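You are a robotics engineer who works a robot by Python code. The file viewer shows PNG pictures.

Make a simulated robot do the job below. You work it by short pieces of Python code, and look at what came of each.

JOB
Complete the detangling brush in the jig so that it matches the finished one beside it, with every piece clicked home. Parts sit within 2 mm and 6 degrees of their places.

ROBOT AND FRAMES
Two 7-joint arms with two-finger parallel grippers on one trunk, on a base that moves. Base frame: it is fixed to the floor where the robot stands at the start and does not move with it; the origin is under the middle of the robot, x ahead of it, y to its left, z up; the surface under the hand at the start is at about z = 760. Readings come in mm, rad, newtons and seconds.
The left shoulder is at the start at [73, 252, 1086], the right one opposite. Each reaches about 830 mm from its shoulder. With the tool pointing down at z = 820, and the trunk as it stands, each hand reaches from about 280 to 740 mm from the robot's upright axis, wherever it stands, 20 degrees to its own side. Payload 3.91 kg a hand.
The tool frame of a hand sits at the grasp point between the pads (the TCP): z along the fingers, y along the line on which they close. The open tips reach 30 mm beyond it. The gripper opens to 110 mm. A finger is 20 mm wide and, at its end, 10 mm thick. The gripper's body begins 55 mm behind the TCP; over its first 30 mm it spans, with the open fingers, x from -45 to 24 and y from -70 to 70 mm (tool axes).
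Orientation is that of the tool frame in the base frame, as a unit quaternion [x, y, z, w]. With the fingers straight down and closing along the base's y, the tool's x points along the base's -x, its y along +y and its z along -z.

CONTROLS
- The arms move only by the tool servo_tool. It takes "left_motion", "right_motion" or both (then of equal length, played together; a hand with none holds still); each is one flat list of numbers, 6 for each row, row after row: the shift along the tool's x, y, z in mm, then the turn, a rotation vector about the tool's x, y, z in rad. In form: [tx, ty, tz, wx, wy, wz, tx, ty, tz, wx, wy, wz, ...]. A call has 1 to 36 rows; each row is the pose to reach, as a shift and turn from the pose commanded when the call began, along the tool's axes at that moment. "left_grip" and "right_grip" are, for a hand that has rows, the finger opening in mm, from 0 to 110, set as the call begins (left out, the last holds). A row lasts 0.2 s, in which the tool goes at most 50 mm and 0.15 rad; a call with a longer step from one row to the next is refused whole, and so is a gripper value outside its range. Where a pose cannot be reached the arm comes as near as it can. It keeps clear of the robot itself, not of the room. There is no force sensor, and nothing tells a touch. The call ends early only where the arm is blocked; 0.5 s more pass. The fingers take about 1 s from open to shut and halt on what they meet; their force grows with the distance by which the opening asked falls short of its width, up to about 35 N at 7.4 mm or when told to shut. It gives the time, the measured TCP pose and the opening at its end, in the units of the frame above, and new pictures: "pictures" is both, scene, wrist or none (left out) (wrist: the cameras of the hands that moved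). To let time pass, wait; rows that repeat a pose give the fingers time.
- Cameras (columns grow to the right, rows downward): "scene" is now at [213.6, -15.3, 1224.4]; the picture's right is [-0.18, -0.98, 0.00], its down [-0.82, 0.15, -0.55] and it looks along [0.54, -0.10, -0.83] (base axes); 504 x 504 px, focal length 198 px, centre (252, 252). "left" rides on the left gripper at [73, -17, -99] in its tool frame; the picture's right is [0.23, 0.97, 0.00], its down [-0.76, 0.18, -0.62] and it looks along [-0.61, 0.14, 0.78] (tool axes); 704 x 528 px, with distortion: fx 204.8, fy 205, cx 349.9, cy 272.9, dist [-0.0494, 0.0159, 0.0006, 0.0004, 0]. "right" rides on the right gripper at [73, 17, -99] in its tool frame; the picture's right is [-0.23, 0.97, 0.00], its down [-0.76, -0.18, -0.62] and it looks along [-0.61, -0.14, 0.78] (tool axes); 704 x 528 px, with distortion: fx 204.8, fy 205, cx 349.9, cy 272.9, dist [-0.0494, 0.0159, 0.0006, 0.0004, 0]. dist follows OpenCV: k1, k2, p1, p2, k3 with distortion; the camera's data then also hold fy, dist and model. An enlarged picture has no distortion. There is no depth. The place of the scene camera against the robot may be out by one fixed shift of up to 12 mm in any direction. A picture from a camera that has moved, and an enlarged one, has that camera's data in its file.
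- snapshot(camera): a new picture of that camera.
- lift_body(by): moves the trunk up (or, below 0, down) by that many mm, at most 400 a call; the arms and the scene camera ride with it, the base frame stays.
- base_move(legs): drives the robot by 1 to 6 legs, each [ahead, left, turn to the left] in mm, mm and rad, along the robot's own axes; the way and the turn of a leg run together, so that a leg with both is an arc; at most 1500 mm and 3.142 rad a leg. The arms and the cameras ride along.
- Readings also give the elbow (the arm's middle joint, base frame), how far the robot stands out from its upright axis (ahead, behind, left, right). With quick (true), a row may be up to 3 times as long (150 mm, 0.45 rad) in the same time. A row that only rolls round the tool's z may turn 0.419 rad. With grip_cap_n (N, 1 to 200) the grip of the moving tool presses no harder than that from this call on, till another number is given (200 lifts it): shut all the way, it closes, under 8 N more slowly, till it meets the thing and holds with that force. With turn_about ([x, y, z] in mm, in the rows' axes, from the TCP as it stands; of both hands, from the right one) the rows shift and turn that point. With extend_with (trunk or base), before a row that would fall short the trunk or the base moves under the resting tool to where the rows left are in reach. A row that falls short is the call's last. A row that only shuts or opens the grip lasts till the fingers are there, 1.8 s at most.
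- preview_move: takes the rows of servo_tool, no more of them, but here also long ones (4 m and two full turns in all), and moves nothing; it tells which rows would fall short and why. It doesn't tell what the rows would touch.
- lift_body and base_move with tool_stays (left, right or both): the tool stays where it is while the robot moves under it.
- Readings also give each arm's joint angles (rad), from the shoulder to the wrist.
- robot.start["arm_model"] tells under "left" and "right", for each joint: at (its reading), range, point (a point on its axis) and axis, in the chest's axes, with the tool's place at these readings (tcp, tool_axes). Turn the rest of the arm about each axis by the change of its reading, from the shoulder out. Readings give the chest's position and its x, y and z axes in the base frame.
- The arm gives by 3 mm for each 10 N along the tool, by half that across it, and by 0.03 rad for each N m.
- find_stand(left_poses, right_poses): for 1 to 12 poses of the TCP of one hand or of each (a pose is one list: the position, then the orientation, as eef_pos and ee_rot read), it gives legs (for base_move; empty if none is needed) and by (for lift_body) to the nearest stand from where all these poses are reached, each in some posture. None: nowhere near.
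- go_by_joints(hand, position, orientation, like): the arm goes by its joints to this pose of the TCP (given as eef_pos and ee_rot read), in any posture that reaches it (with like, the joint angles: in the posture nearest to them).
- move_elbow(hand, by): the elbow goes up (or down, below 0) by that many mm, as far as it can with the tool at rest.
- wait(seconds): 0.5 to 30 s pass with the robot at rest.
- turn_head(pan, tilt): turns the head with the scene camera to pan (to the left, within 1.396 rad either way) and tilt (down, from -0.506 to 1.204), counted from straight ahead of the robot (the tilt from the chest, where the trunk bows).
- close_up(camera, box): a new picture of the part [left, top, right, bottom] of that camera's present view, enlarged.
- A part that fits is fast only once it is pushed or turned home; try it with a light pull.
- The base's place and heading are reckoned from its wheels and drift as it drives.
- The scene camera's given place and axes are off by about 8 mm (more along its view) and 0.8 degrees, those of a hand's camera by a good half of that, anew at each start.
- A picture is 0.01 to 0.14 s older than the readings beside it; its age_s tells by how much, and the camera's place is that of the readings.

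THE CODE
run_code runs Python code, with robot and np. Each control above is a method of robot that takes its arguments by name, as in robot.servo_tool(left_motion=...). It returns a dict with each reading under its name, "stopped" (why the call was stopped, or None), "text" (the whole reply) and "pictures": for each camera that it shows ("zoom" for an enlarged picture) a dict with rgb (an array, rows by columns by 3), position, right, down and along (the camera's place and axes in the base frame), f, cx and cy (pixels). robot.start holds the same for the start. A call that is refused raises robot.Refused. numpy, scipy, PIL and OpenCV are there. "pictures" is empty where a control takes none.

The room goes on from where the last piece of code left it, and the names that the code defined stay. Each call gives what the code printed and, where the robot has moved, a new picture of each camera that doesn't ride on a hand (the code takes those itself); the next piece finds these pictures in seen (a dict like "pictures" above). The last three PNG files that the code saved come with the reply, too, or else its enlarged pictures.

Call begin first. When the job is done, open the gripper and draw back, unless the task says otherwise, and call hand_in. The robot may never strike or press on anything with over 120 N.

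Request:
begin()

```text
The code runs in /workdir/runs/start0.
time_s: 0.0
left_eef_pos: [362.9, 44.5, 1110.8]
left_ee_rot: [-0.001, 1.0, -0.001, 0.0]
left_finger_gap: 110.2
left_joint angles: [2.395, 0.325, -1.183, 1.923, -1.127, 1.901, -1.412]
left_elbow: [380.5, 332.5, 1186.8]
right_eef_pos: [365.7, -228.7, 1049.1]
right_ee_rot: [0.0, 1.0, 0.0, 0.0]
right_finger_gap: 109.9
right_joint angles: [2.087, 0.899, -0.988, 2.251, -1.199, 2.011, -1.71]
right_elbow: [299.0, -495.9, 1100.4]
trunk travel left (down, up): [-350.0, 164.0]
robot x, y, heading: [3.5, -1.3, 0.001]
stands out: [451.0, 306.0, 398.0, 572.0]
chest position: [56.9, 0.1, 1095.7]
chest axes: [[0.8595, 0.0, -0.5112], [0.0, 1.0, 0.0], [0.5112, 0.0, 0.8595]]
head pan, tilt: [-0.185, 0.983]
at 0 s; pictures: scene
```

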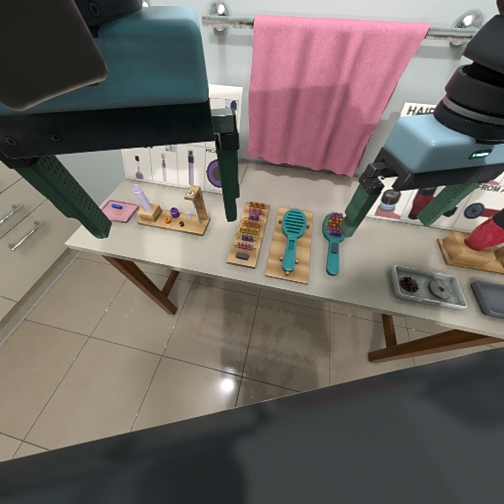

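```python
from PIL import Image
import json
print(robot.start.keys())
print({k:v for k,v in robot.start.items() if k not in('pictures','text')})
def save(p,name):
    Image.fromarray(p['rgb']).save(name)
r=robot.close_up(camera='scene',box=[215,180,365,330])
z=r['pictures']['zoom']; print({k:v for k,v in z.items() if k!='rgb'}, z['rgb'].shape)
save(z,'z0.png')
for c in ['left','right']:
    r=robot.snapshot(camera=c)
    p=r['pictures'][c]; print({k:v for k,v in p.items() if k!='rgb'})
    save(p,c+'.png')
```

```text
dict_keys(['stopped', 'text', 'time_s', 'left_eef_pos', 'left_ee_rot', 'left_finger_gap', 'left_joint angles', 'left_elbow', 'right_eef_pos', 'right_ee_rot', 'right_finger_gap', 'right_joint angles', 'right_elbow', 'trunk travel left (down, up)', 'robot x, y, heading', 'stands out', 'chest position', 'chest axes', 'head pan, tilt', 'pictures', 'arm_model'])
{'stopped': None, 'time_s': 0.0, 'left_eef_pos': [362.9, 44.5, 1110.8], 'left_ee_rot': [-0.001, 1.0, -0.001, 0.0], 'left_finger_gap': 110.2, 'left_joint angles': [2.395, 0.325, -1.183, 1.923, -1.127, 1.901, -1.412], 'left_elbow': [380.5, 332.5, 1186.8], 'right_eef_pos': [365.7, -228.7, 1049.1], 'right_ee_rot': [0.0, 1.0, 0.0, 0.0], 'right_finger_gap': 109.9, 'right_joint angles': [2.087, 0.899, -0.988, 2.251, -1.199, 2.011, -1.71], 'right_elbow': [299.0, -495.9, 1100.4], 'trunk travel left (down, up)': [-350.0, 164.0], 'robot x, y, heading': [3.5, -1.3, 0.001], 'stands out': [451.0, 306.0, 398.0, 572.0], 'chest position': [56.9, 0.1, 1095.7], 'chest axes': [[0.8595, 0.0, -0.5112], [0.0, 1.0, 0.0], [0.5112, 0.0, 0.8595]], 'head pan, tilt': [-0.185, 0.983], 'arm_model': {'left': {'at': [2.39494, 0.32393, -1.18403, 1.923, -1.12748, 1.90014, -1.41162], 'range': [[-1.15192, 2.96706], [-0.40143, 2.56563], [-2.56563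, 2.56563], [0.03491, 2.51327], [-2.86234, 2.86234], [-2.00713, 2.00713], [-3.00197, 3.00197]], 'point': [[20.0, 182.0, 0.0], [20.0, 252.0, 0.0], [84.3, 283.8, 69.5], [232.0, 331.6, 245.8], [220.4, 239.7, 290.2], [159.0, 44.6, 332.8], [187.1, 44.5, 285.5]], 'axis': [[0.0, -1.0, 0.0], [-0.734, 0.0, 0.6791], [-0.6438, -0.3183, -0.6958], [0.7613, -0.3576, -0.5408], [0.2941, 0.9339, -0.2035], [0.8485, -0.1571, 0.5053], [-0.5114, 0.0019, 0.8594]], 'slides': [False, False, False, False, False, False, False], 'tcp': [256.1, 44.2, 169.5], 'tool_axes': [[-0.8594, -0.0015, -0.5114], [-0.0003, 1.0, -0.0024], [0.5114, -0.0019, -0.8594]]}, 'right': {'at': [2.08794, 0.89937, -0.98838, 2.25095, -1.19939, 2.00992, -1.7099], 'range': [[-1.15192, 2.96706], [-0.40143, 2.56563], [-2.56563, 2.56563], [0.03491, 2.51327], [-2.86234, 2.86234], [-2.00713, 2.00713], [-3.00197, 3.00197]], 'point': [[20.0, -182.0, 0.0], [20.0, -252.0, 0.0], [74.0, -330.2, 30.7], [208.9, -497.0, 126.4], [216.3, -417.3, 190.9], [193.4, -230.1, 280.7], [221.5, -230.1, 233.4]], 'axis': [[0.0, -1.0, 0.0], [0.4944, 0.0, -0.8692], [0.5408, -0.7829, 0.3076], [-0.7872, -0.3422, 0.513], [-0.1097, 0.8963, 0.4296], [-0.8511, 0.1385, -0.5064], [0.5113, 0.0001, -0.8594]], 'slides': [False, False, False, False, False, False, False], 'tcp': [290.5, -230.0, 117.4], 'tool_axes': [[-0.8594, -0.0001, -0.5113], [-0.0001, 1.0, 0.0001], [0.5113, 0.0001, -0.8594]]}}}
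{'position': array([ 213.6,  -15.3, 1224.4]), 'right': array([-0.1841, -0.9829,  0.    ]), 'down': array([-0.8181,  0.1533, -0.5542]), 'along': array([ 0.5447, -0.1021, -0.8324]), 'f': 663.6, 'cx': 124.3, 'cy': 241.9, 'age_s': 0.087} (504, 504, 3)
{'position': array([ 289.8,   27.1, 1210.2]), 'right': array([-0.2283,  0.9736, -0.0028]), 'down': array([0.7617, 0.1804, 0.6224]), 'along': array([ 0.6064,  0.1399, -0.7828]), 'f': 204.8, 'cx': 349.9, 'cy': 272.9, 'fy': 205.0, 'dist': array([-0.0494,  0.0159,  0.0006,  0.0004,  0.    ]), 'model': 'radial', 'age_s': 0.078}
{'position': array([ 293.6, -212.4, 1148.3]), 'right': array([ 2.284e-01,  9.736e-01, -2.000e-04]), 'down': array([ 0.7609, -0.1784,  0.6239]), 'along': array([ 0.6074, -0.1426, -0.7815]), 'f': 204.8, 'cx': 349.9, 'cy': 272.9, 'fy': 205.0, 'dist': array([-0.0494,  0.0159,  0.0006,  0.0004,  0.    ]), 'model': 'radial', 'age_s': 0.088}
at 0 s; pictures: z0.png, left.png, right.png
```

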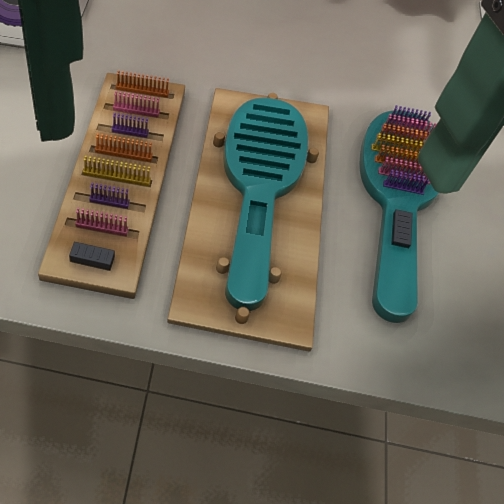

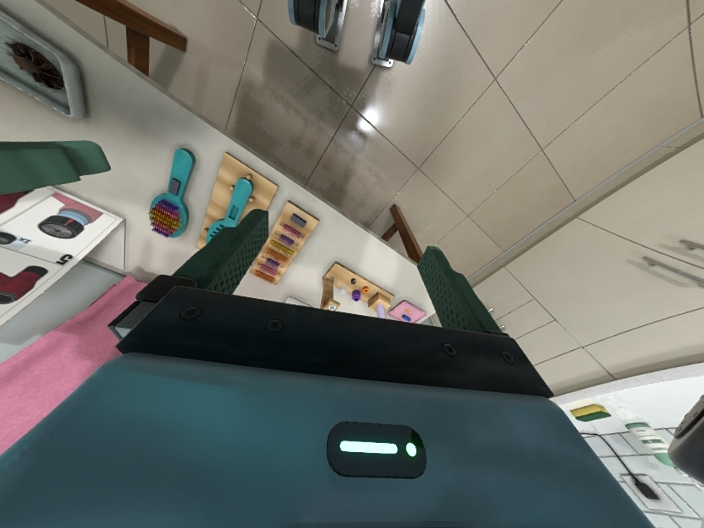

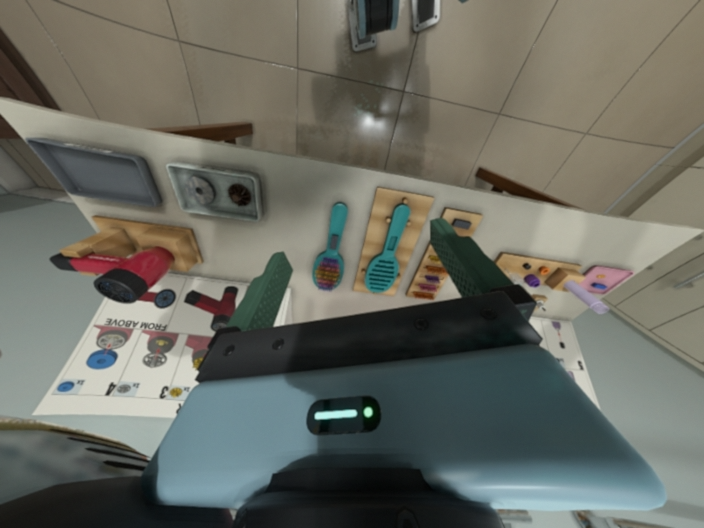

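```python
def zoom(cam,box,name=None):
    r=robot.close_up(camera=cam,box=[float(b) for b in box])
    z=r['pictures']['zoom']
    if name: save(z,name)
    return z
z1=zoom('scene',[215,192,295,272],'z1.png')
z2=zoom('scene',[255,200,335,280],'z2.png')
z3=zoom('scene',[298,200,378,280],'z3.png')
```

```text
at 0 s; pictures: z1.png, z2.png, z3.png
```

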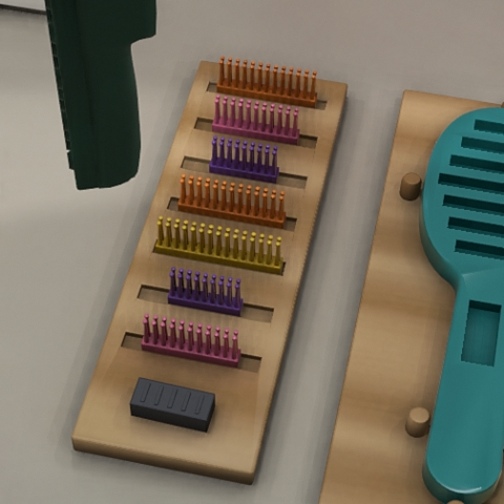

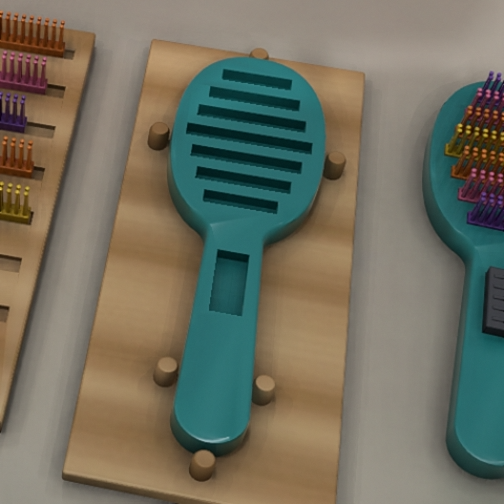

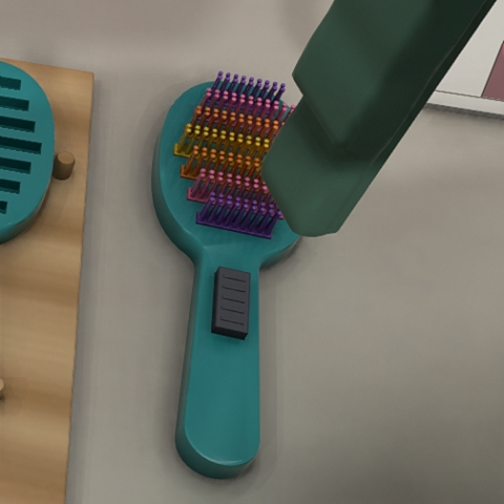

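```python
import cv2
from scipy.spatial.transform import Rotation as Rot
np.set_printoptions(precision=2,suppress=True,linewidth=160)
def ray(p,u,v):
    if p.get('dist') is not None:
        K=np.array([[p['f'],0,p['cx']],[0,p.get('fy',p['f']),p['cy']],[0,0,1]],float)
        xy=cv2.undistortPointsIter(np.array([[[u,v]]],float),K,np.array(p['dist'],float),None,None,(3,50,1e-10))[0,0]
    else:
        xy=np.array([(u-p['cx'])/p['f'],(v-p['cy'])/p.get('fy',p['f'])])
    d=np.array(p['along'])+xy[0]*np.array(p['right'])+xy[1]*np.array(p['down'])
    return np.array(p['position'],float),d/np.linalg.norm(d)
def hit(p,u,v,z):
    o,d=ray(p,u,v); return o+d*(z-o[2])/d[2]
def proj(p,X):
    X=np.atleast_2d(X)-np.array(p['position'])
    c=np.stack([X@p['right'],X@p['down'],X@p['along']],1)
    x=c[:,0]/c[:,2];y=c[:,1]/c[:,2]
    if p.get('dist') is not None:
        k1,k2,p1,p2,k3=p['dist'];r2=x*x+y*y;f=1+k1*r2+k2*r2**2+k3*r2**3
        x,y=x*f+2*p1*x*y+p2*(r2+2*x*x),y*f+p1*(r2+2*y*y)+2*p2*x*y
    return np.stack([p['cx']+p['f']*x,p['cy']+p.get('fy',p['f'])*y],1)
for n,(u,v) in dict(tl=(202,61),tr=(348,83),br=(253,473),bl=(73,438),pad=(172,398)).items(): print('tray',n,hit(z1,u,v,772))
for n,(u,v) in dict(tl=(152,40),tr=(366,72),bl=(63,473),slot1=(257,79),slot4=(249,138),slot7=(240,202),rec=(229,283)).items(): print('jig',n,hit(z2,u,v,772 if len(n)==2 else 790))
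print(hit(z3,232,300,785),hit(z3,232,150,785))
```

```text
tray tl [709.53 -91.61 772.  ]
tray tr [ 679.32 -163.22  772.  ]
tray br [461.49 -70.18 772.  ]
tray bl [492.13   1.42 772.  ]
tray pad [504.29 -42.92 772.  ]
jig tl [ 668.7  -190.36  772.  ]
jig tr [ 626.49 -290.83  772.  ]
jig bl [433.95 -90.37 772.  ]
jig slot1 [ 615.29 -226.38  790.  ]
jig slot4 [ 579.33 -211.07  790.  ]
jig slot7 [ 543.11 -195.49  790.  ]
jig rec [ 500.88 -177.51  790.  ]
[ 473.8  -292.67  785.  ] [ 554.4  -328.04  785.  ]
at 0 s; pictures: none, as the robot has not moved
```

```python
S=robot.start['pictures']['scene']
a=np.radians(-23); Rz=Rot.from_euler('z',a).as_matrix()
for n,(u,v,z) in dict(e1=(68,245,760),e2=(250,283,760),e3=(500,333,760),legL=(175,314,0),legR=(370,360,0),legR2=(500,340,0)).items():
    X=hit(S,u,v,z); print(n,X,Rz.T@X)
r=robot.turn_head(pan=0.0,tilt=1.2)
save(r['pictures']['scene'],'s.png')
print(r['text'])
```

```text
e1 [639.41 446.49 760.  ] [414.12 660.83 760.  ]
e2 [424.82 -49.69 760.  ] [410.46 120.25 760.  ]
e3 [ 203.96 -573.38  760.  ] [ 411.78 -448.1   760.  ]
legL [651.17 385.26   0.  ] [448.87 609.06   0.  ]
legR [ 199.95 -668.25    0.  ] [ 445.16 -537.01    0.  ]
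legR2 [  155.75 -1453.74     0.  ] [  711.39 -1277.32     0.  ]
time_s: 1.0
left_eef_pos: [362.9, 44.5, 1110.8]
left_ee_rot: [-0.001, 1.0, -0.001, 0.0]
left_finger_gap: 110.2
left_joint angles: [2.395, 0.325, -1.183, 1.923, -1.127, 1.901, -1.412]
left_elbow: [380.5, 332.5, 1186.8]
right_eef_pos: [365.7, -228.7, 1049.1]
right_ee_rot: [0.0, 1.0, 0.0, 0.0]
right_finger_gap: 109.9
right_joint angles: [2.087, 0.899, -0.988, 2.251, -1.199, 2.011, -1.71]
right_elbow: [299.0, -495.9, 1100.4]
trunk travel left (down, up): [-350.0, 164.0]
robot x, y, heading: [3.5, -1.3, 0.001]
stands out: [451.0, 306.0, 398.0, 572.0]
chest position: [56.9, 0.1, 1095.7]
chest axes: [[0.8595, 0.0, -0.5112], [0.0, 1.0, 0.0], [0.5112, 0.0, 0.8595]]
head pan, tilt: [-0.185, 0.983]
cut short: leg 1
at 1 s; pictures: scene, s.png
```

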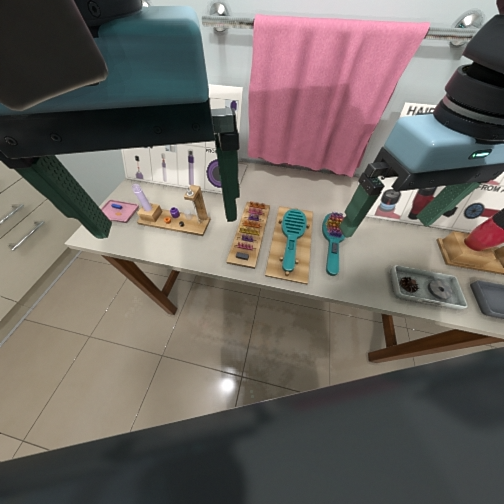

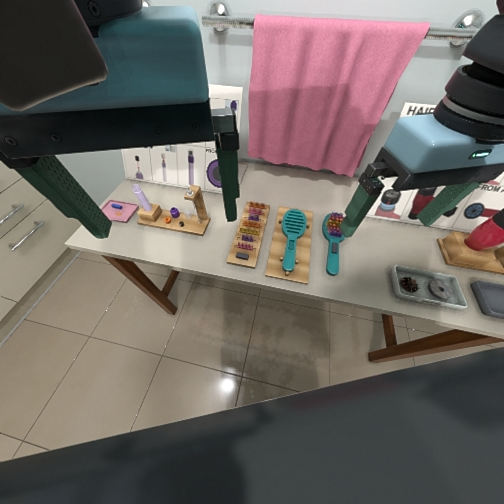

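```python
ST={k:v for k,v in r.items()}
def upd(r):
    global ST
    if 'left_eef_pos' in r: ST=r
    if r.get('stopped'): print('STOPPED:',r['stopped'])
    t=r['text']
    for l in t.split('\n'):
        if 'short' in l or 'block' in l or 'back' in l: print('>>',l)
    return r
def pose(h):
    return np.array(ST[h+'_eef_pos'],float),Rot.from_quat(ST[h+'_ee_rot'])
def rows_to(h,P,R,step=40,astep=0.12,hold=0):
    p0,R0=pose(h)
    if R is None: R=R0
    d=R0.inv().apply(np.array(P,float)-p0); w=(R0.inv()*R).as_rotvec()
    n=int(max(1,np.ceil(np.linalg.norm(d)/step),np.ceil(np.linalg.norm(w)/astep)))
    rows=[np.r_[d,w]*(i+1)/n for i in range(n)]+[np.r_[d,w]]*hold
    return rows
def flat(rows): return [float(x) for r_ in rows for x in r_]
def goto(h,P,R=None,step=40,astep=0.12,grip=None,hold=0,**kw):
    rows=rows_to(h,P,R,step,astep,hold)
    assert len(rows)<=36,len(rows)
    a={h+'_motion':flat(rows)}
    if grip is not None: a[h+'_grip']=float(grip)
    a.update(kw)
    return upd(robot.servo_tool(**a))
r=goto('left',[380,220,1030])
print(pose('left')[0],ST['left_joint angles'])
r=upd(robot.base_move(legs=[[0,0,float(np.radians(-23))],[80,0,0]]))
print(r['text'])
```

```text
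[ 381.1  220.4 1029.3] [2.372, 0.944, -1.389, 2.229, -1.203, 1.777, -1.805]
time_s: 5.1
left_eef_pos: [510.9, 19.1, 1030.6]
left_ee_rot: [0.202, 0.979, -0.001, 0.0]
left_finger_gap: 110.2
left_joint angles: [2.372, 0.942, -1.391, 2.227, -1.203, 1.778, -1.803]
left_elbow: [535.3, 315.1, 1146.6]
right_eef_pos: [317.0, -389.6, 1047.6]
right_ee_rot: [0.204, 0.979, 0.001, 0.001]
right_finger_gap: 109.9
right_joint angles: [2.096, 0.897, -0.984, 2.248, -1.192, 2.014, -1.707]
right_elbow: [148.6, -606.5, 1096.1]
trunk travel left (down, up): [-347.0, 167.0]
robot x, y, heading: [71.5, -34.2, -0.413]
stands out: [426.0, 306.0, 572.0, 572.0]
chest position: [125.0, -53.9, 1092.6]
chest axes: [[0.7866, -0.3415, -0.5144], [0.3982, 0.9173, 0.0], [0.4719, -0.2048, 0.8575]]
head pan, tilt: [-0.185, 0.983]
at 5 s; pictures: scene
```

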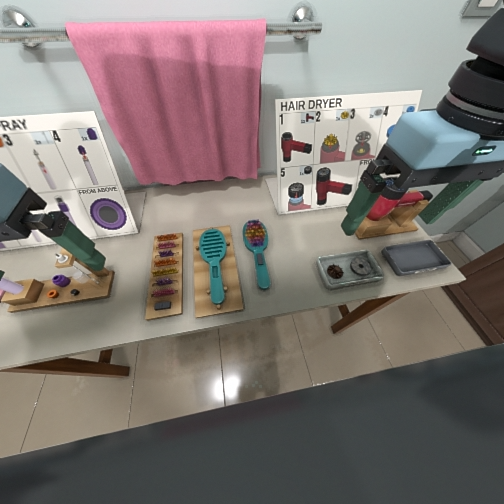

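```python
r=upd(robot.turn_head(pan=0.1,tilt=0.6))
S=r['pictures']['scene']; print(ST['head pan, tilt'],{k:v for k,v in S.items() if k!='rgb'})
def zoom_at(cam,P,X,half,name=None):
    u,v=proj(P,X)[0]
    return zoom(cam,[u-half,v-half,u+half,v+half],name)
zf=zoom_at('scene',S,[530,-315,790],42,'z1.png')
zj=zoom_at('scene',S,[540,-195,790],50,'z2.png')
zt=zoom_at('scene',S,[580,-80,780],50,'z3.png')
```

```text
[0.098, 0.6] {'position': array([ 296.7, -117.1, 1258.4]), 'right': array([-0.31, -0.95,  0.  ]), 'down': array([-0.54,  0.17, -0.83]), 'along': array([ 0.79, -0.25, -0.56]), 'f': 197.5, 'cx': 252.0, 'cy': 252.0, 'age_s': 0.09}
at 6 s; pictures: scene, z1.png, z2.png, z3.png
```

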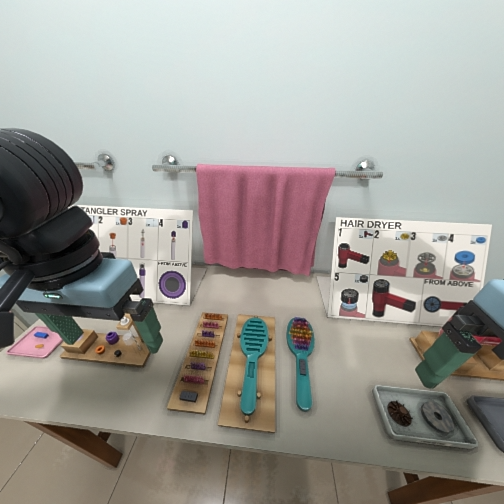

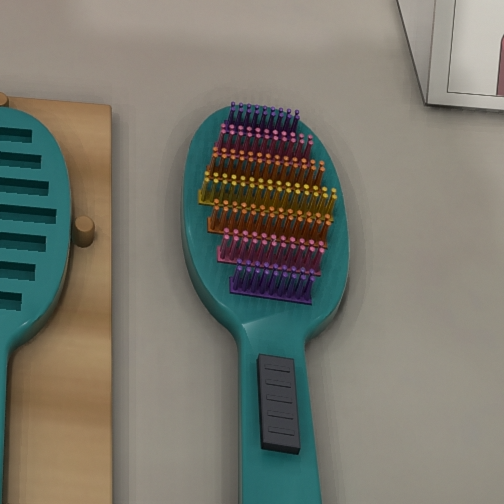

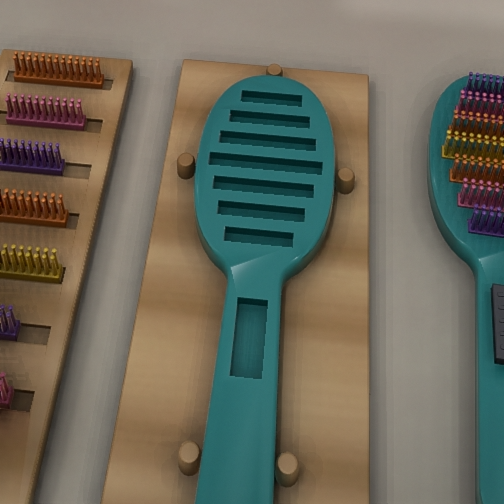

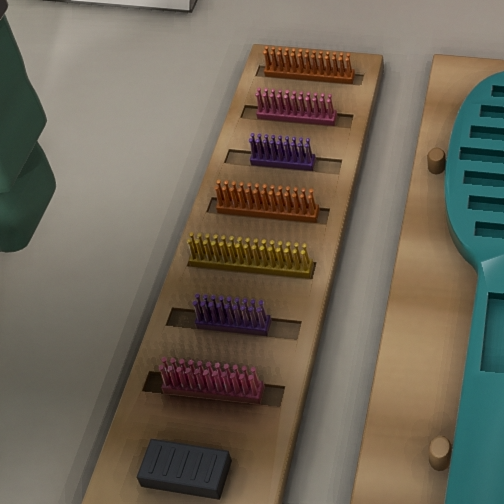

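```python
A0=np.radians(-23.0)
RW=Rot.from_euler('z',A0)
def W2B(w): return RW.apply(np.array(w,float))
def B2W(b): return RW.inv().apply(np.array(b,float))
RD=Rot.from_quat([0,1,0,0])
def ori(yaw=0,pitch=0,roll=0):
    # degrees, about work-frame axes: yaw about z, pitch about y, roll about x
    return RW*Rot.from_euler('z',yaw,degrees=True)*Rot.from_euler('y',pitch,degrees=True)*Rot.from_euler('x',roll,degrees=True)*RD
def gow(h,w,R=None,**kw):
    r=goto(h,W2B(w),R,**kw); return r
def wp(h):
    p,R=pose(h); return B2W(p),(RW.inv()*R*RD.inv()).as_euler('xyz',degrees=True)
print(wp('left'),wp('right'))
for n,(u,v) in dict(s1=(272,99),s4=(266,164),s7=(259,238),rec=(249,337)).items(): print(n,B2W(hit(zj,u,v,785)))
for n,(u,v) in dict(o1=(308,76),p1=(296,119),v1=(283,164),o2=(267,215),y=(251,268),v2=(232,326),p2=(212,392),pad=(185,462)).items(): print(n,B2W(hit(zt,u,v,778)))
r=gow('left',[600,40,900],ori(),pictures='wrist')
print(wp('left'),ST['left_joint angles'])
L=r['pictures']['left']; save(L,'left.png')
z=zoom_at('left',L,W2B([615,32,785]),70,'z1.png'); print({k:v for k,v in z.items() if k!='rgb'},z['rgb'].shape)
```

```text
(array([ 462.47,  217.27, 1030.9 ]), array([-0.11, -0.02, -0.32])) (array([ 443.62, -234.83, 1047.9 ]), array([ 0.14, -0.09, -0.54]))
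s1 [662.64  28.57 785.  ]
s4 [622.99  28.76 785.  ]
s7 [583.18  29.03 785.  ]
rec [537.13  29.63 785.  ]
o1 [668.6  151.97 778.  ]
p1 [640.55 151.51 778.  ]
v1 [613.51 151.29 778.  ]
o2 [585.35 151.7  778.  ]
y [558.63 151.78 778.  ]
v2 [531.88 152.55 778.  ]
p2 [504.35 152.64 778.  ]
pad [477.75 155.12 778.  ]
(array([598.95,  35.99, 898.5 ]), array([-0.02,  0.11, -0.32])) [2.136, 0.316, -1.581, 1.587, -1.546, 1.569, -1.869]
{'position': array([ 491.5, -185.7,  997.2]), 'right': array([0.18, 0.98, 0.  ]), 'down': array([ 0.77, -0.14,  0.62]), 'along': array([ 0.61, -0.11, -0.78]), 'f': 751.5, 'cx': 385.0, 'cy': 472.3, 'age_s': 0.102} (525, 704, 3)
at 8 s; pictures: scene, left.png, z1.png
```

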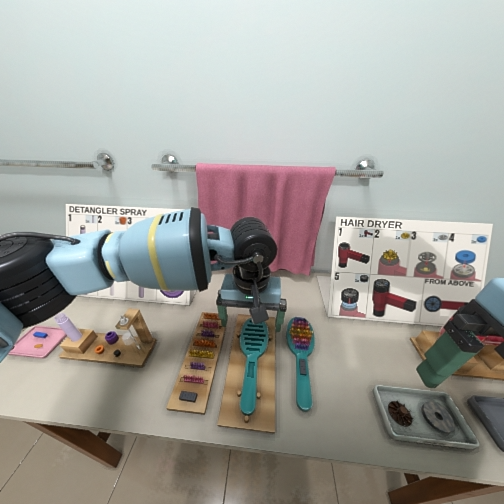

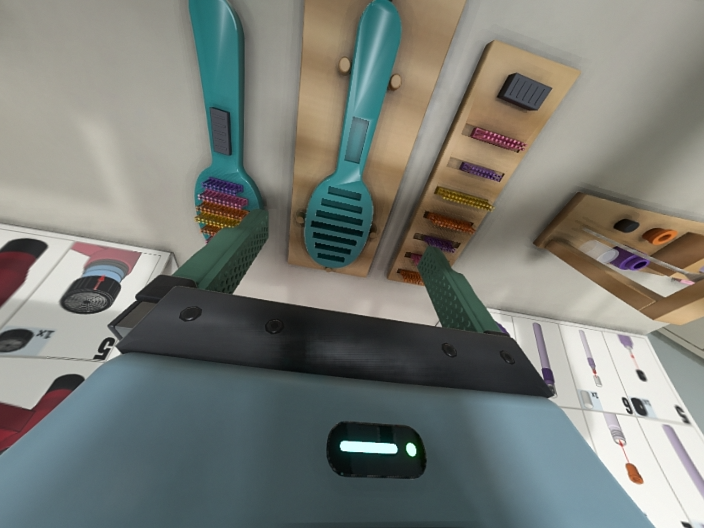

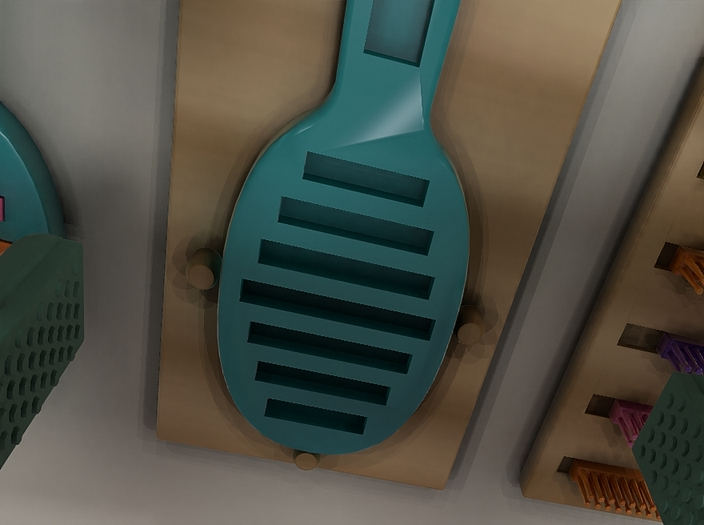

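```python
print('posterL',B2W(hit(S,190,304,760)),B2W(hit(S,80,295,760)),'posterR',B2W(hit(S,328,317,760)))
print('spray stand',B2W(hit(S,148,366,760)),B2W(hit(S,157,340,760)))
def settle(h,w,R,tol=0.6,n=3,**kw):
    r=gow(h,w,R,**kw)
    for i in range(n):
        p,Rm=pose(h)
        if np.linalg.norm(B2W(p)-np.array(w))<tol and (Rm.inv()*R).magnitude()<0.005: break
        r=gow(h,w,R)
    return r
VIEWS=[]
def view(h,Xw,half=60,name=None):
    r=upd(robot.snapshot(camera=h)); P=r['pictures'][h]
    u,v=proj(P,W2B(Xw))[0]
    z=zoom(h,[u-half*4/3,v-half,u+half*4/3,v+half],name)
    z['tcp']=pose(h); z['hand']=h; z['gap']=ST[h+'_finger_gap']
    return z
HC=[623,29,785]
VIEWS.append(view('left',HC))
for w,o in [([625,29,860],(0,0,0)),([650,20,880],(0,0,0)),([625,40,870],(25,0,0)),([625,29,870],(-25,0,0))]:
    gow('left',w,ori(*o)); print(wp('left'),ST['left_joint angles'])
    VIEWS.append(view('left',HC,70))
def sheet(zs,name,cols=2,scale=1.0):
    ims=[cv2.resize(z['rgb'] if isinstance(z,dict) else z,(int(704*scale),int(528*scale)),interpolation=cv2.INTER_AREA) for z in zs]
    while len(ims)%cols: ims.append(np.zeros_like(ims[0]))
    Image.fromarray(np.vstack([np.hstack(ims[i:i+cols]) for i in range(0,len(ims),cols)])).save(name)
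sheet(VIEWS[1:5],'sheet.png')
```

```text
posterL [730.1  246.05 760.  ] [734.55 630.89 760.  ] posterR [ 718.72 -186.01  760.  ]
spray stand [534.11 280.63 760.  ] [600.95 291.68 760.  ]
(array([624.21,  30.74, 860.3 ]), array([-0.07, -0.25,  0.16])) [2.077, 0.265, -1.614, 1.457, -1.602, 1.513, -1.936]
(array([650.15,  22.09, 881.1 ]), array([-0.09,  0.45,  0.27])) [2.103, 0.197, -1.59, 1.304, -1.567, 1.552, -2.025]
(array([624.4 ,  40.27, 868.1 ]), array([-0.12, -0.46, 24.95])) [2.084, 0.288, -1.616, 1.475, -1.595, 1.515, -1.511]
(array([626.86,  29.37, 869.7 ]), array([ -0.15,   0.06, -25.26])) [2.082, 0.253, -1.606, 1.433, -1.587, 1.525, -2.395]
at 13 s; pictures: scene, sheet.png
```

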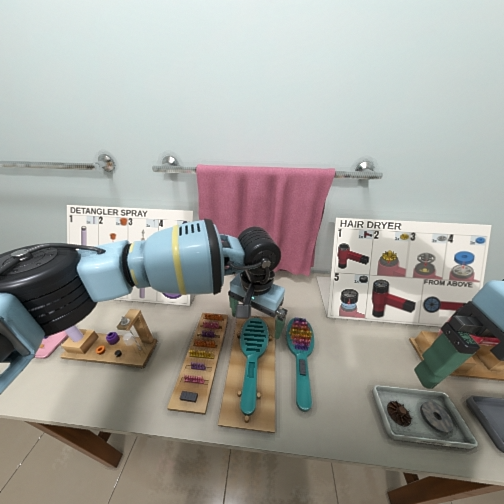

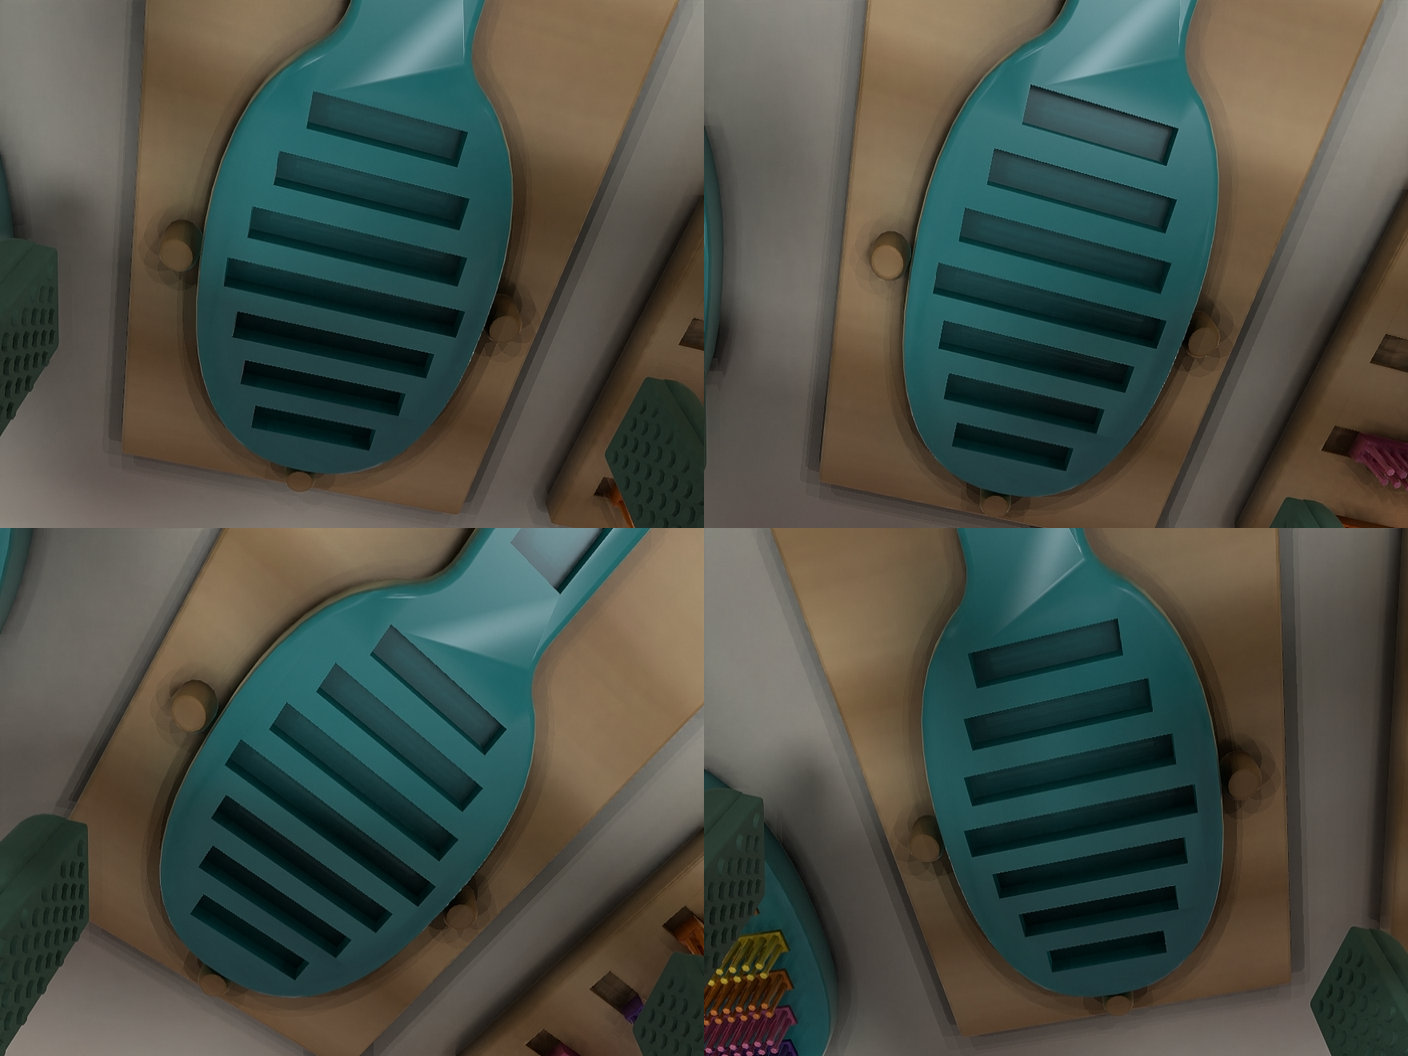

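```python
for w,o in [([625,29,880],(-55,0,0)),([615,29,880],(0,0,20)),([615,29,880],(0,0,-18)),([625,29,875],(0,20,0)),([615,29,880],(0,-18,0)),([625,29,880],(55,0,0)),([625,29,875],(90,0,0)),([610,29,860],(0,0,0))]:
    rows=rows_to('left',W2B(w),ori(*o))
    r=gow('left',w,ori(*o)); print(wp('left'),ST['left_joint angles'],ST['chest position'])
    VIEWS.append(view('left',HC,70))
sheet(VIEWS[5:],'sheet.png',cols=3,scale=0.7)
```

```text
(array([624.38,  27.01, 880.8 ]), array([ -0.04,   0.41, -54.98])) [2.096, 0.25, -1.597, 1.438, -1.578, 1.548, -2.904] [124.5, -52.9, 1095.1]
(array([614.92,  29.84, 878.2 ]), array([19.87, -0.12,  0.27])) [2.15, 0.075, -1.721, 1.319, -1.606, 1.77, -1.897] [124.5, -54.5, 1096.2]
(array([614.6 ,  28.29, 883.2 ]), array([-17.8 ,  -0.25,  -0.19])) [1.986, 0.424, -1.475, 1.602, -1.562, 1.333, -1.979] [124.4, -54.5, 1096.2]
(array([625.21,  28.13, 874.7 ]), array([-0.3 , 20.29, -0.27])) [2.032, 0.131, -1.546, 1.07, -1.351, 1.749, -2.176] [124.5, -54.4, 1096.2]
(array([613.6 ,  29.39, 879.6 ]), array([ -0.11, -18.22,   0.35])) [2.136, 0.326, -1.684, 1.742, -1.88, 1.424, -1.676] [124.4, -54.2, 1096.2]
(array([626.54,  28.58, 879.  ]), array([ 0.14,  0.08, 55.16])) [2.058, 0.255, -1.552, 1.435, -1.618, 1.573, -0.991] [124.5, -54.4, 1096.2]
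(array([625.09,  31.22, 875.8 ]), array([ 0.19, -0.13, 89.74])) [2.077, 0.26, -1.571, 1.447, -1.604, 1.56, -0.38] [125.7, -54.5, 1092.2]
(array([610.7 ,  27.51, 859.4 ]), array([-0.07, -0.25, -0.32])) [2.054, 0.274, -1.592, 1.51, -1.627, 1.531, -1.901] [125.7, -54.6, 1092.2]
at 28 s; pictures: scene, sheet.png
```

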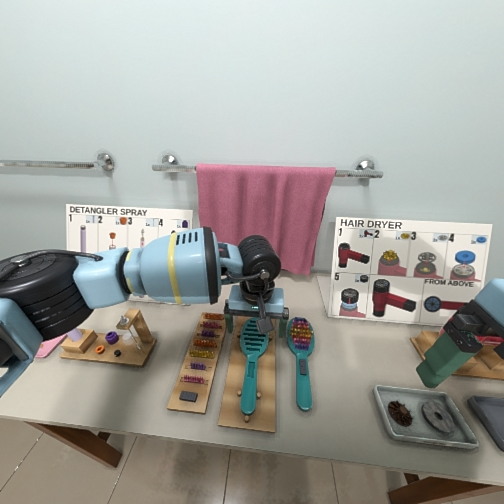

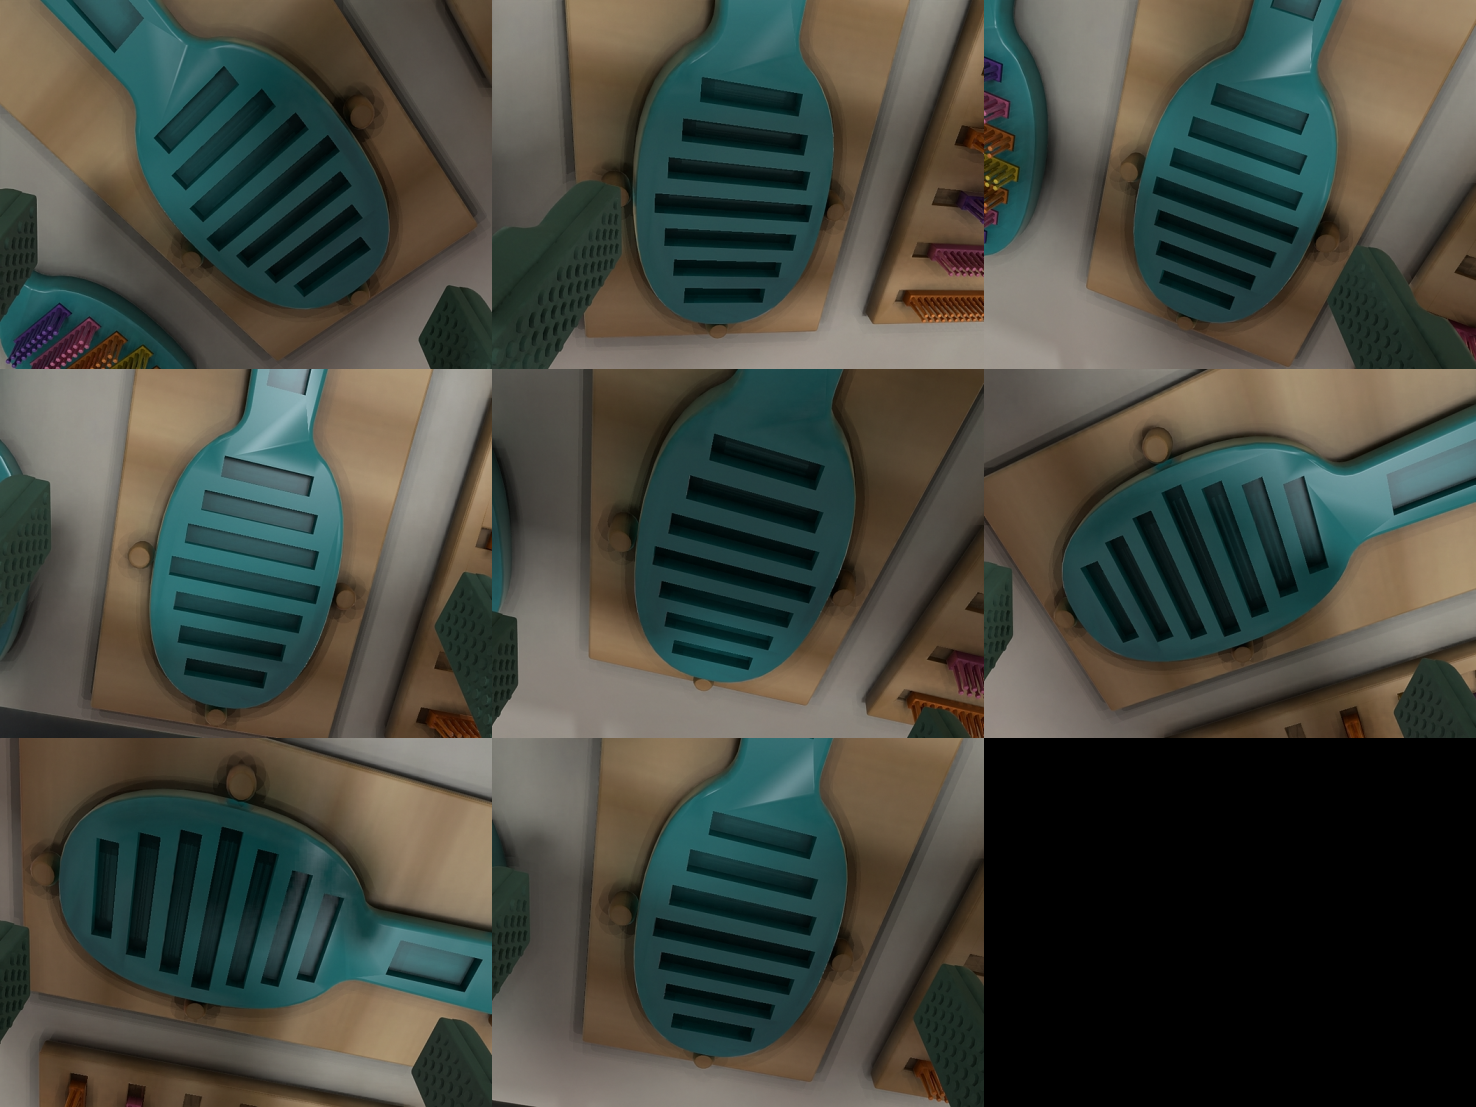

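```python
from scipy.optimize import least_squares
from scipy.ndimage import map_coordinates, gaussian_filter
def tri(obs):
    A=np.zeros((3,3));b=np.zeros(3)
    for p,u,v in obs:
        o,d=ray(p,u,v);M=np.eye(3)-np.outer(d,d);A+=M;b+=M@o
    X=np.linalg.solve(A,b)
    return X,[float(np.linalg.norm(proj(p,X)[0]-[u,v])) for p,u,v in obs]
V=VIEWS
print([v['rgb'].shape for v in V])
pts={'7a':[(1,313,92),(2,1031-704,85),(3,392,625-528),(4,968-704,654-528),(0,306,151)],
     '7c':[(1,460,166),(2,1171-704,165),(3,486,754-528),(4,1123-704,654-528),(0,423,207)],
     '1d':[(1,252,427),(2,952-704,445),(3,190,913-528),(4,1052-704,972-528),(0,264,415)],
     '1c':[(1,371,451),(2,1069-704,471),(3,297,980-528),(4,1167-704,951-528),(0,364,434)]}
for k,o in pts.items():
    X,e=tri([(V[i],u,v) for i,u,v in o]);print(k,B2W(X),np.round(e,1))
def rect(p,x0,x1,y0,y1,z,res=0.1):
    # top view: image up = +x', image left = +y'
    xs=np.arange(x1,x0,-res);ys=np.arange(y1,y0,-res)
    G=np.stack(np.meshgrid(xs,ys,indexing='ij'),-1).reshape(-1,2)
    uv=proj(p,W2B(np.c_[G,np.full(len(G),z)])).reshape(len(xs),len(ys),2).astype(np.float32)
    return cv2.remap(p['rgb'],uv[...,0],uv[...,1],cv2.INTER_CUBIC)
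for v in V[:3]:
    print(np.round(v['right'],5).tolist(),v['tcp'][1].as_quat().tolist(), v['tcp'][1].inv().apply(v['position']-v['tcp'][0]))
Image.fromarray(np.hstack([rect(V[i],570,680,-5,65,780,0.15) for i in (1,5,11)])).save('rect.png')
```

```text
[(525, 704, 3), (525, 704, 3), (525, 704, 3), (525, 704, 3), (525, 704, 3), (525, 704, 3), (525, 704, 3), (525, 704, 3), (525, 704, 3), (525, 704, 3), (525, 704, 3), (525, 704, 3), (525, 704, 3)]
7a [587.3   13.82 794.87] [15.4  3.4  8.5 23.3 26.7]
7c [593.5   45.32 798.13] [13.4  2.9  6.  28.3 28.3]
1d [681.89  13.06 775.07] [4.5 2.7 3.4 4.3 5.2]
1c [676.43  47.25 783.94] [ 1.5  5.5  4.5 11.3 18.2]
[0.1773, 0.9841, 0.0007] [0.2020761970921641, 0.9793692918476665, 0.0, -0.001000377213327545] [ 74.07 -15.33 -98.55]
[0.1691, 0.9856, -0.0008] [0.1980387203551142, 0.9801916462020803, -0.0010001955573490616, 0.002000391114698123] [ 73.78 -17.16 -98.8 ]
[0.1683, 0.9858, 0.0009] [0.19707638189984772, 0.9803799708723387, 0.0, -0.004001550901519751] [ 74.13 -17.34 -98.19]
at 28 s; pictures: rect.png
```

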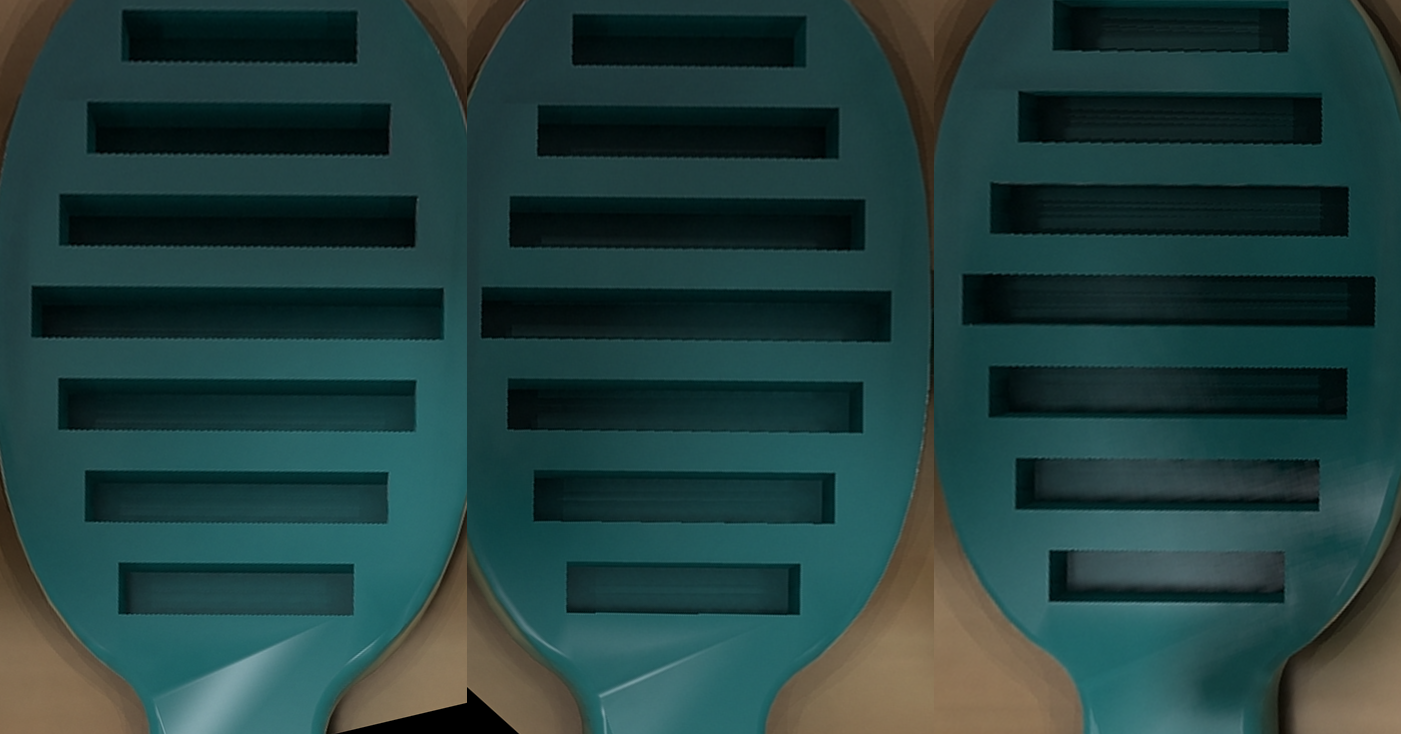

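```python
def gray(p):
    if '_g' not in p:
        p['_g']=gaussian_filter(np.log(p['rgb'].astype(float).sum(2)+30),0.8)
    return p['_g']
def camRT(p):
    Rm=np.stack([p['right'],p['down'],p['along']],1); 
    return np.array(p['position'],float),Rot.from_matrix(Rm)
def pj(p,t,R,X):
    c=R.inv().apply(X-t); return np.stack([p['cx']+p['f']*c[:,0]/c[:,2],p['cy']+p['f']*c[:,1]/c[:,2]],1)
def slot_pts(sh,nl=8,ns=3):
    pitch,w,l0,l1,l2,l3=sh; Ls=[l0,l1,l2,l3,l2,l1,l0]; P=[];T=[]
    for k in range(7):
        xc=(3-k)*pitch;L=Ls[k]
        for s in (-1,1):
            for t in np.linspace(-.42,.42,nl): P.append([xc+s*w/2,t*L,0]);T.append([0,1,0])
            for t in np.linspace(-.25,.25,ns): P.append([xc+t*w,s*L/2,0]);T.append([1,0,0])
    return np.array(P,float),np.array(T,float)
def body2B(b,P):
    return W2B(Rot.from_rotvec(b[3:6]).apply(P)+b[:3])
def find_edges(p,uv,tan,rng,outward=None):
    g=gray(p); n=np.stack([-tan[:,1],tan[:,0]],1)
    s=np.arange(-rng,rng+.01,0.25)
    prof=0
    for a in (-3,-1.5,0,1.5,3):
        q=uv[:,None,:]+a*tan[:,None,:]+s[None,:,None]*n[:,None,:]
        prof=prof+map_coordinates(g,[q[...,1],q[...,0]],order=1,mode='nearest')/5
    d=np.abs(np.gradient(prof,axis=1))*4
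    i=np.argmax(d*np.exp(-0.5*(s/(rng*1.2))**2),1)
    st=d[np.arange(len(i)),i]
    H,Wd=g.shape
    ok=(st>0.02)&(uv[:,0]>5)&(uv[:,0]<Wd-5)&(uv[:,1]>5)&(uv[:,1]<H-5)
    return uv+s[i][:,None]*n,n,ok,st
def fit_view(p,Xf,t,R,rngs=(8,5,3,2)):
    # Xf: (points, tangents) in base frame
    X,T=Xf
    for rng in rngs:
        uv=pj(p,t,R,X); tan=pj(p,t,R,X+0.1*T)-uv; tan/=np.linalg.norm(tan,axis=1)[:,None]
        e,n,ok,st=find_edges(p,uv,tan,rng)
        def res(x): return np.r_[(((pj(p,t+x[:3],R*Rot.from_rotvec(x[3:]),X)-e)*n).sum(1))[ok],x[:3]*0.1,x[3:]*20]
        s=least_squares(res,np.zeros(6),loss='soft_l1',f_scale=0.5,x_scale=[1,1,1,.005,.005,.005])
        t=t+s.x[:3];R=R*Rot.from_rotvec(s.x[3:])
    return t,R,e,n,ok,np.median(np.abs(res(s.x)))
def coarse(p,t,R,X,T,rad=4,step=0.4):
    g=gray(p);gy,gx=np.gradient(gaussian_filter(g,1.0));best=(-1,0)
    uv=pj(p,t,R,X);tan=pj(p,t,R,X+0.1*T)-uv;tan/=np.linalg.norm(tan,axis=1)[:,None];n=np.stack([-tan[:,1],tan[:,0]],1)
    for dx in np.arange(-rad,rad+.01,step):
        for dy in np.arange(-rad,rad+.01,step):
            d=W2B([dx,dy,0]);q=pj(p,t+d,R,X)
            sc=np.abs(map_coordinates(gx,[q[:,1],q[:,0]],order=1)*n[:,0]+map_coordinates(gy,[q[:,1],q[:,0]],order=1)*n[:,1]).mean()
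            if sc>best[0]:best=(sc,d)
    return t+best[1]
SH=np.array([13.8,7.7,35.3,45.4,53.5,61.7]); BD=np.array([633,29.3,780,0,0,np.radians(-0.3)])
def modelB(bd,sh):
    P,T=slot_pts(sh);X=body2B(bd,P);return X,body2B(bd,P+T)-X
FIT=[]
for p in V:
    t,R=camRT(p);X,T=modelB(BD,SH)
    t1=coarse(p,t,R,X,T)
    f=fit_view(p,(X,T),t1,R,(4,3,2));FIT.append(f)
    print(B2W(t1-t),B2W(f[0]-t),np.degrees((R.inv()*f[1]).as_rotvec()),f[4].sum(),round(f[5],2))
```

```text
[ 0.8 -1.2  0. ] [ 1.03 -1.42  1.75] [0.23 0.08 0.04] 154 0.03
[0. 0. 0.] [ 0.55 -0.19  0.32] [0.21 0.05 0.02] 154 0.01
[ 0.  -1.6  0. ] [ 0.14 -1.6  -0.03] [ 0.04 -0.02 -0.01] 154 0.02
[-0.8 -1.6  0. ] [-0.65 -1.18 -0.97] [ 0.03 -0.05 -0.08] 154 0.01
[ 0.4 -3.6  0. ] [ 0.72 -4.07  1.33] [0.2  0.07 0.06] 154 0.02
[ 0.  -2.8  0. ] [-0.96 -4.18  1.57] [ 0.16  0.47 -0.08] 154 0.01
[-0.4 -0.4  0. ] [-0.76 -0.87  0.4 ] [-0.04  0.09 -0.07] 154 0.03
[-1.2 -0.8  0. ] [-0.81 -0.82 -0.26] [0.09 0.07 0.  ] 154 0.02
[-0.8 -1.6  0. ] [ 0.08 -0.23 -0.27] [ 0.25 -0.29 -0.12] 154 0.04
[-0.8 -0.8  0. ] [-0.7  -0.88  1.57] [ 0.23  0.06 -0.06] 154 0.01
[-1.2 -1.6  0. ] [-1.    0.34  0.45] [ 0.48 -0.09  0.  ] 154 0.04
[-2.  -0.4  0. ] [-2.2   1.95  1.61] [ 0.79  0.09 -0.01] 154 0.06
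[-0.4 -0.4  0. ] [ 0.25 -0.94  0.24] [ 0.14  0.17 -0.22] 154 0.02
at 28 s; pictures: none, as the robot has not moved
```

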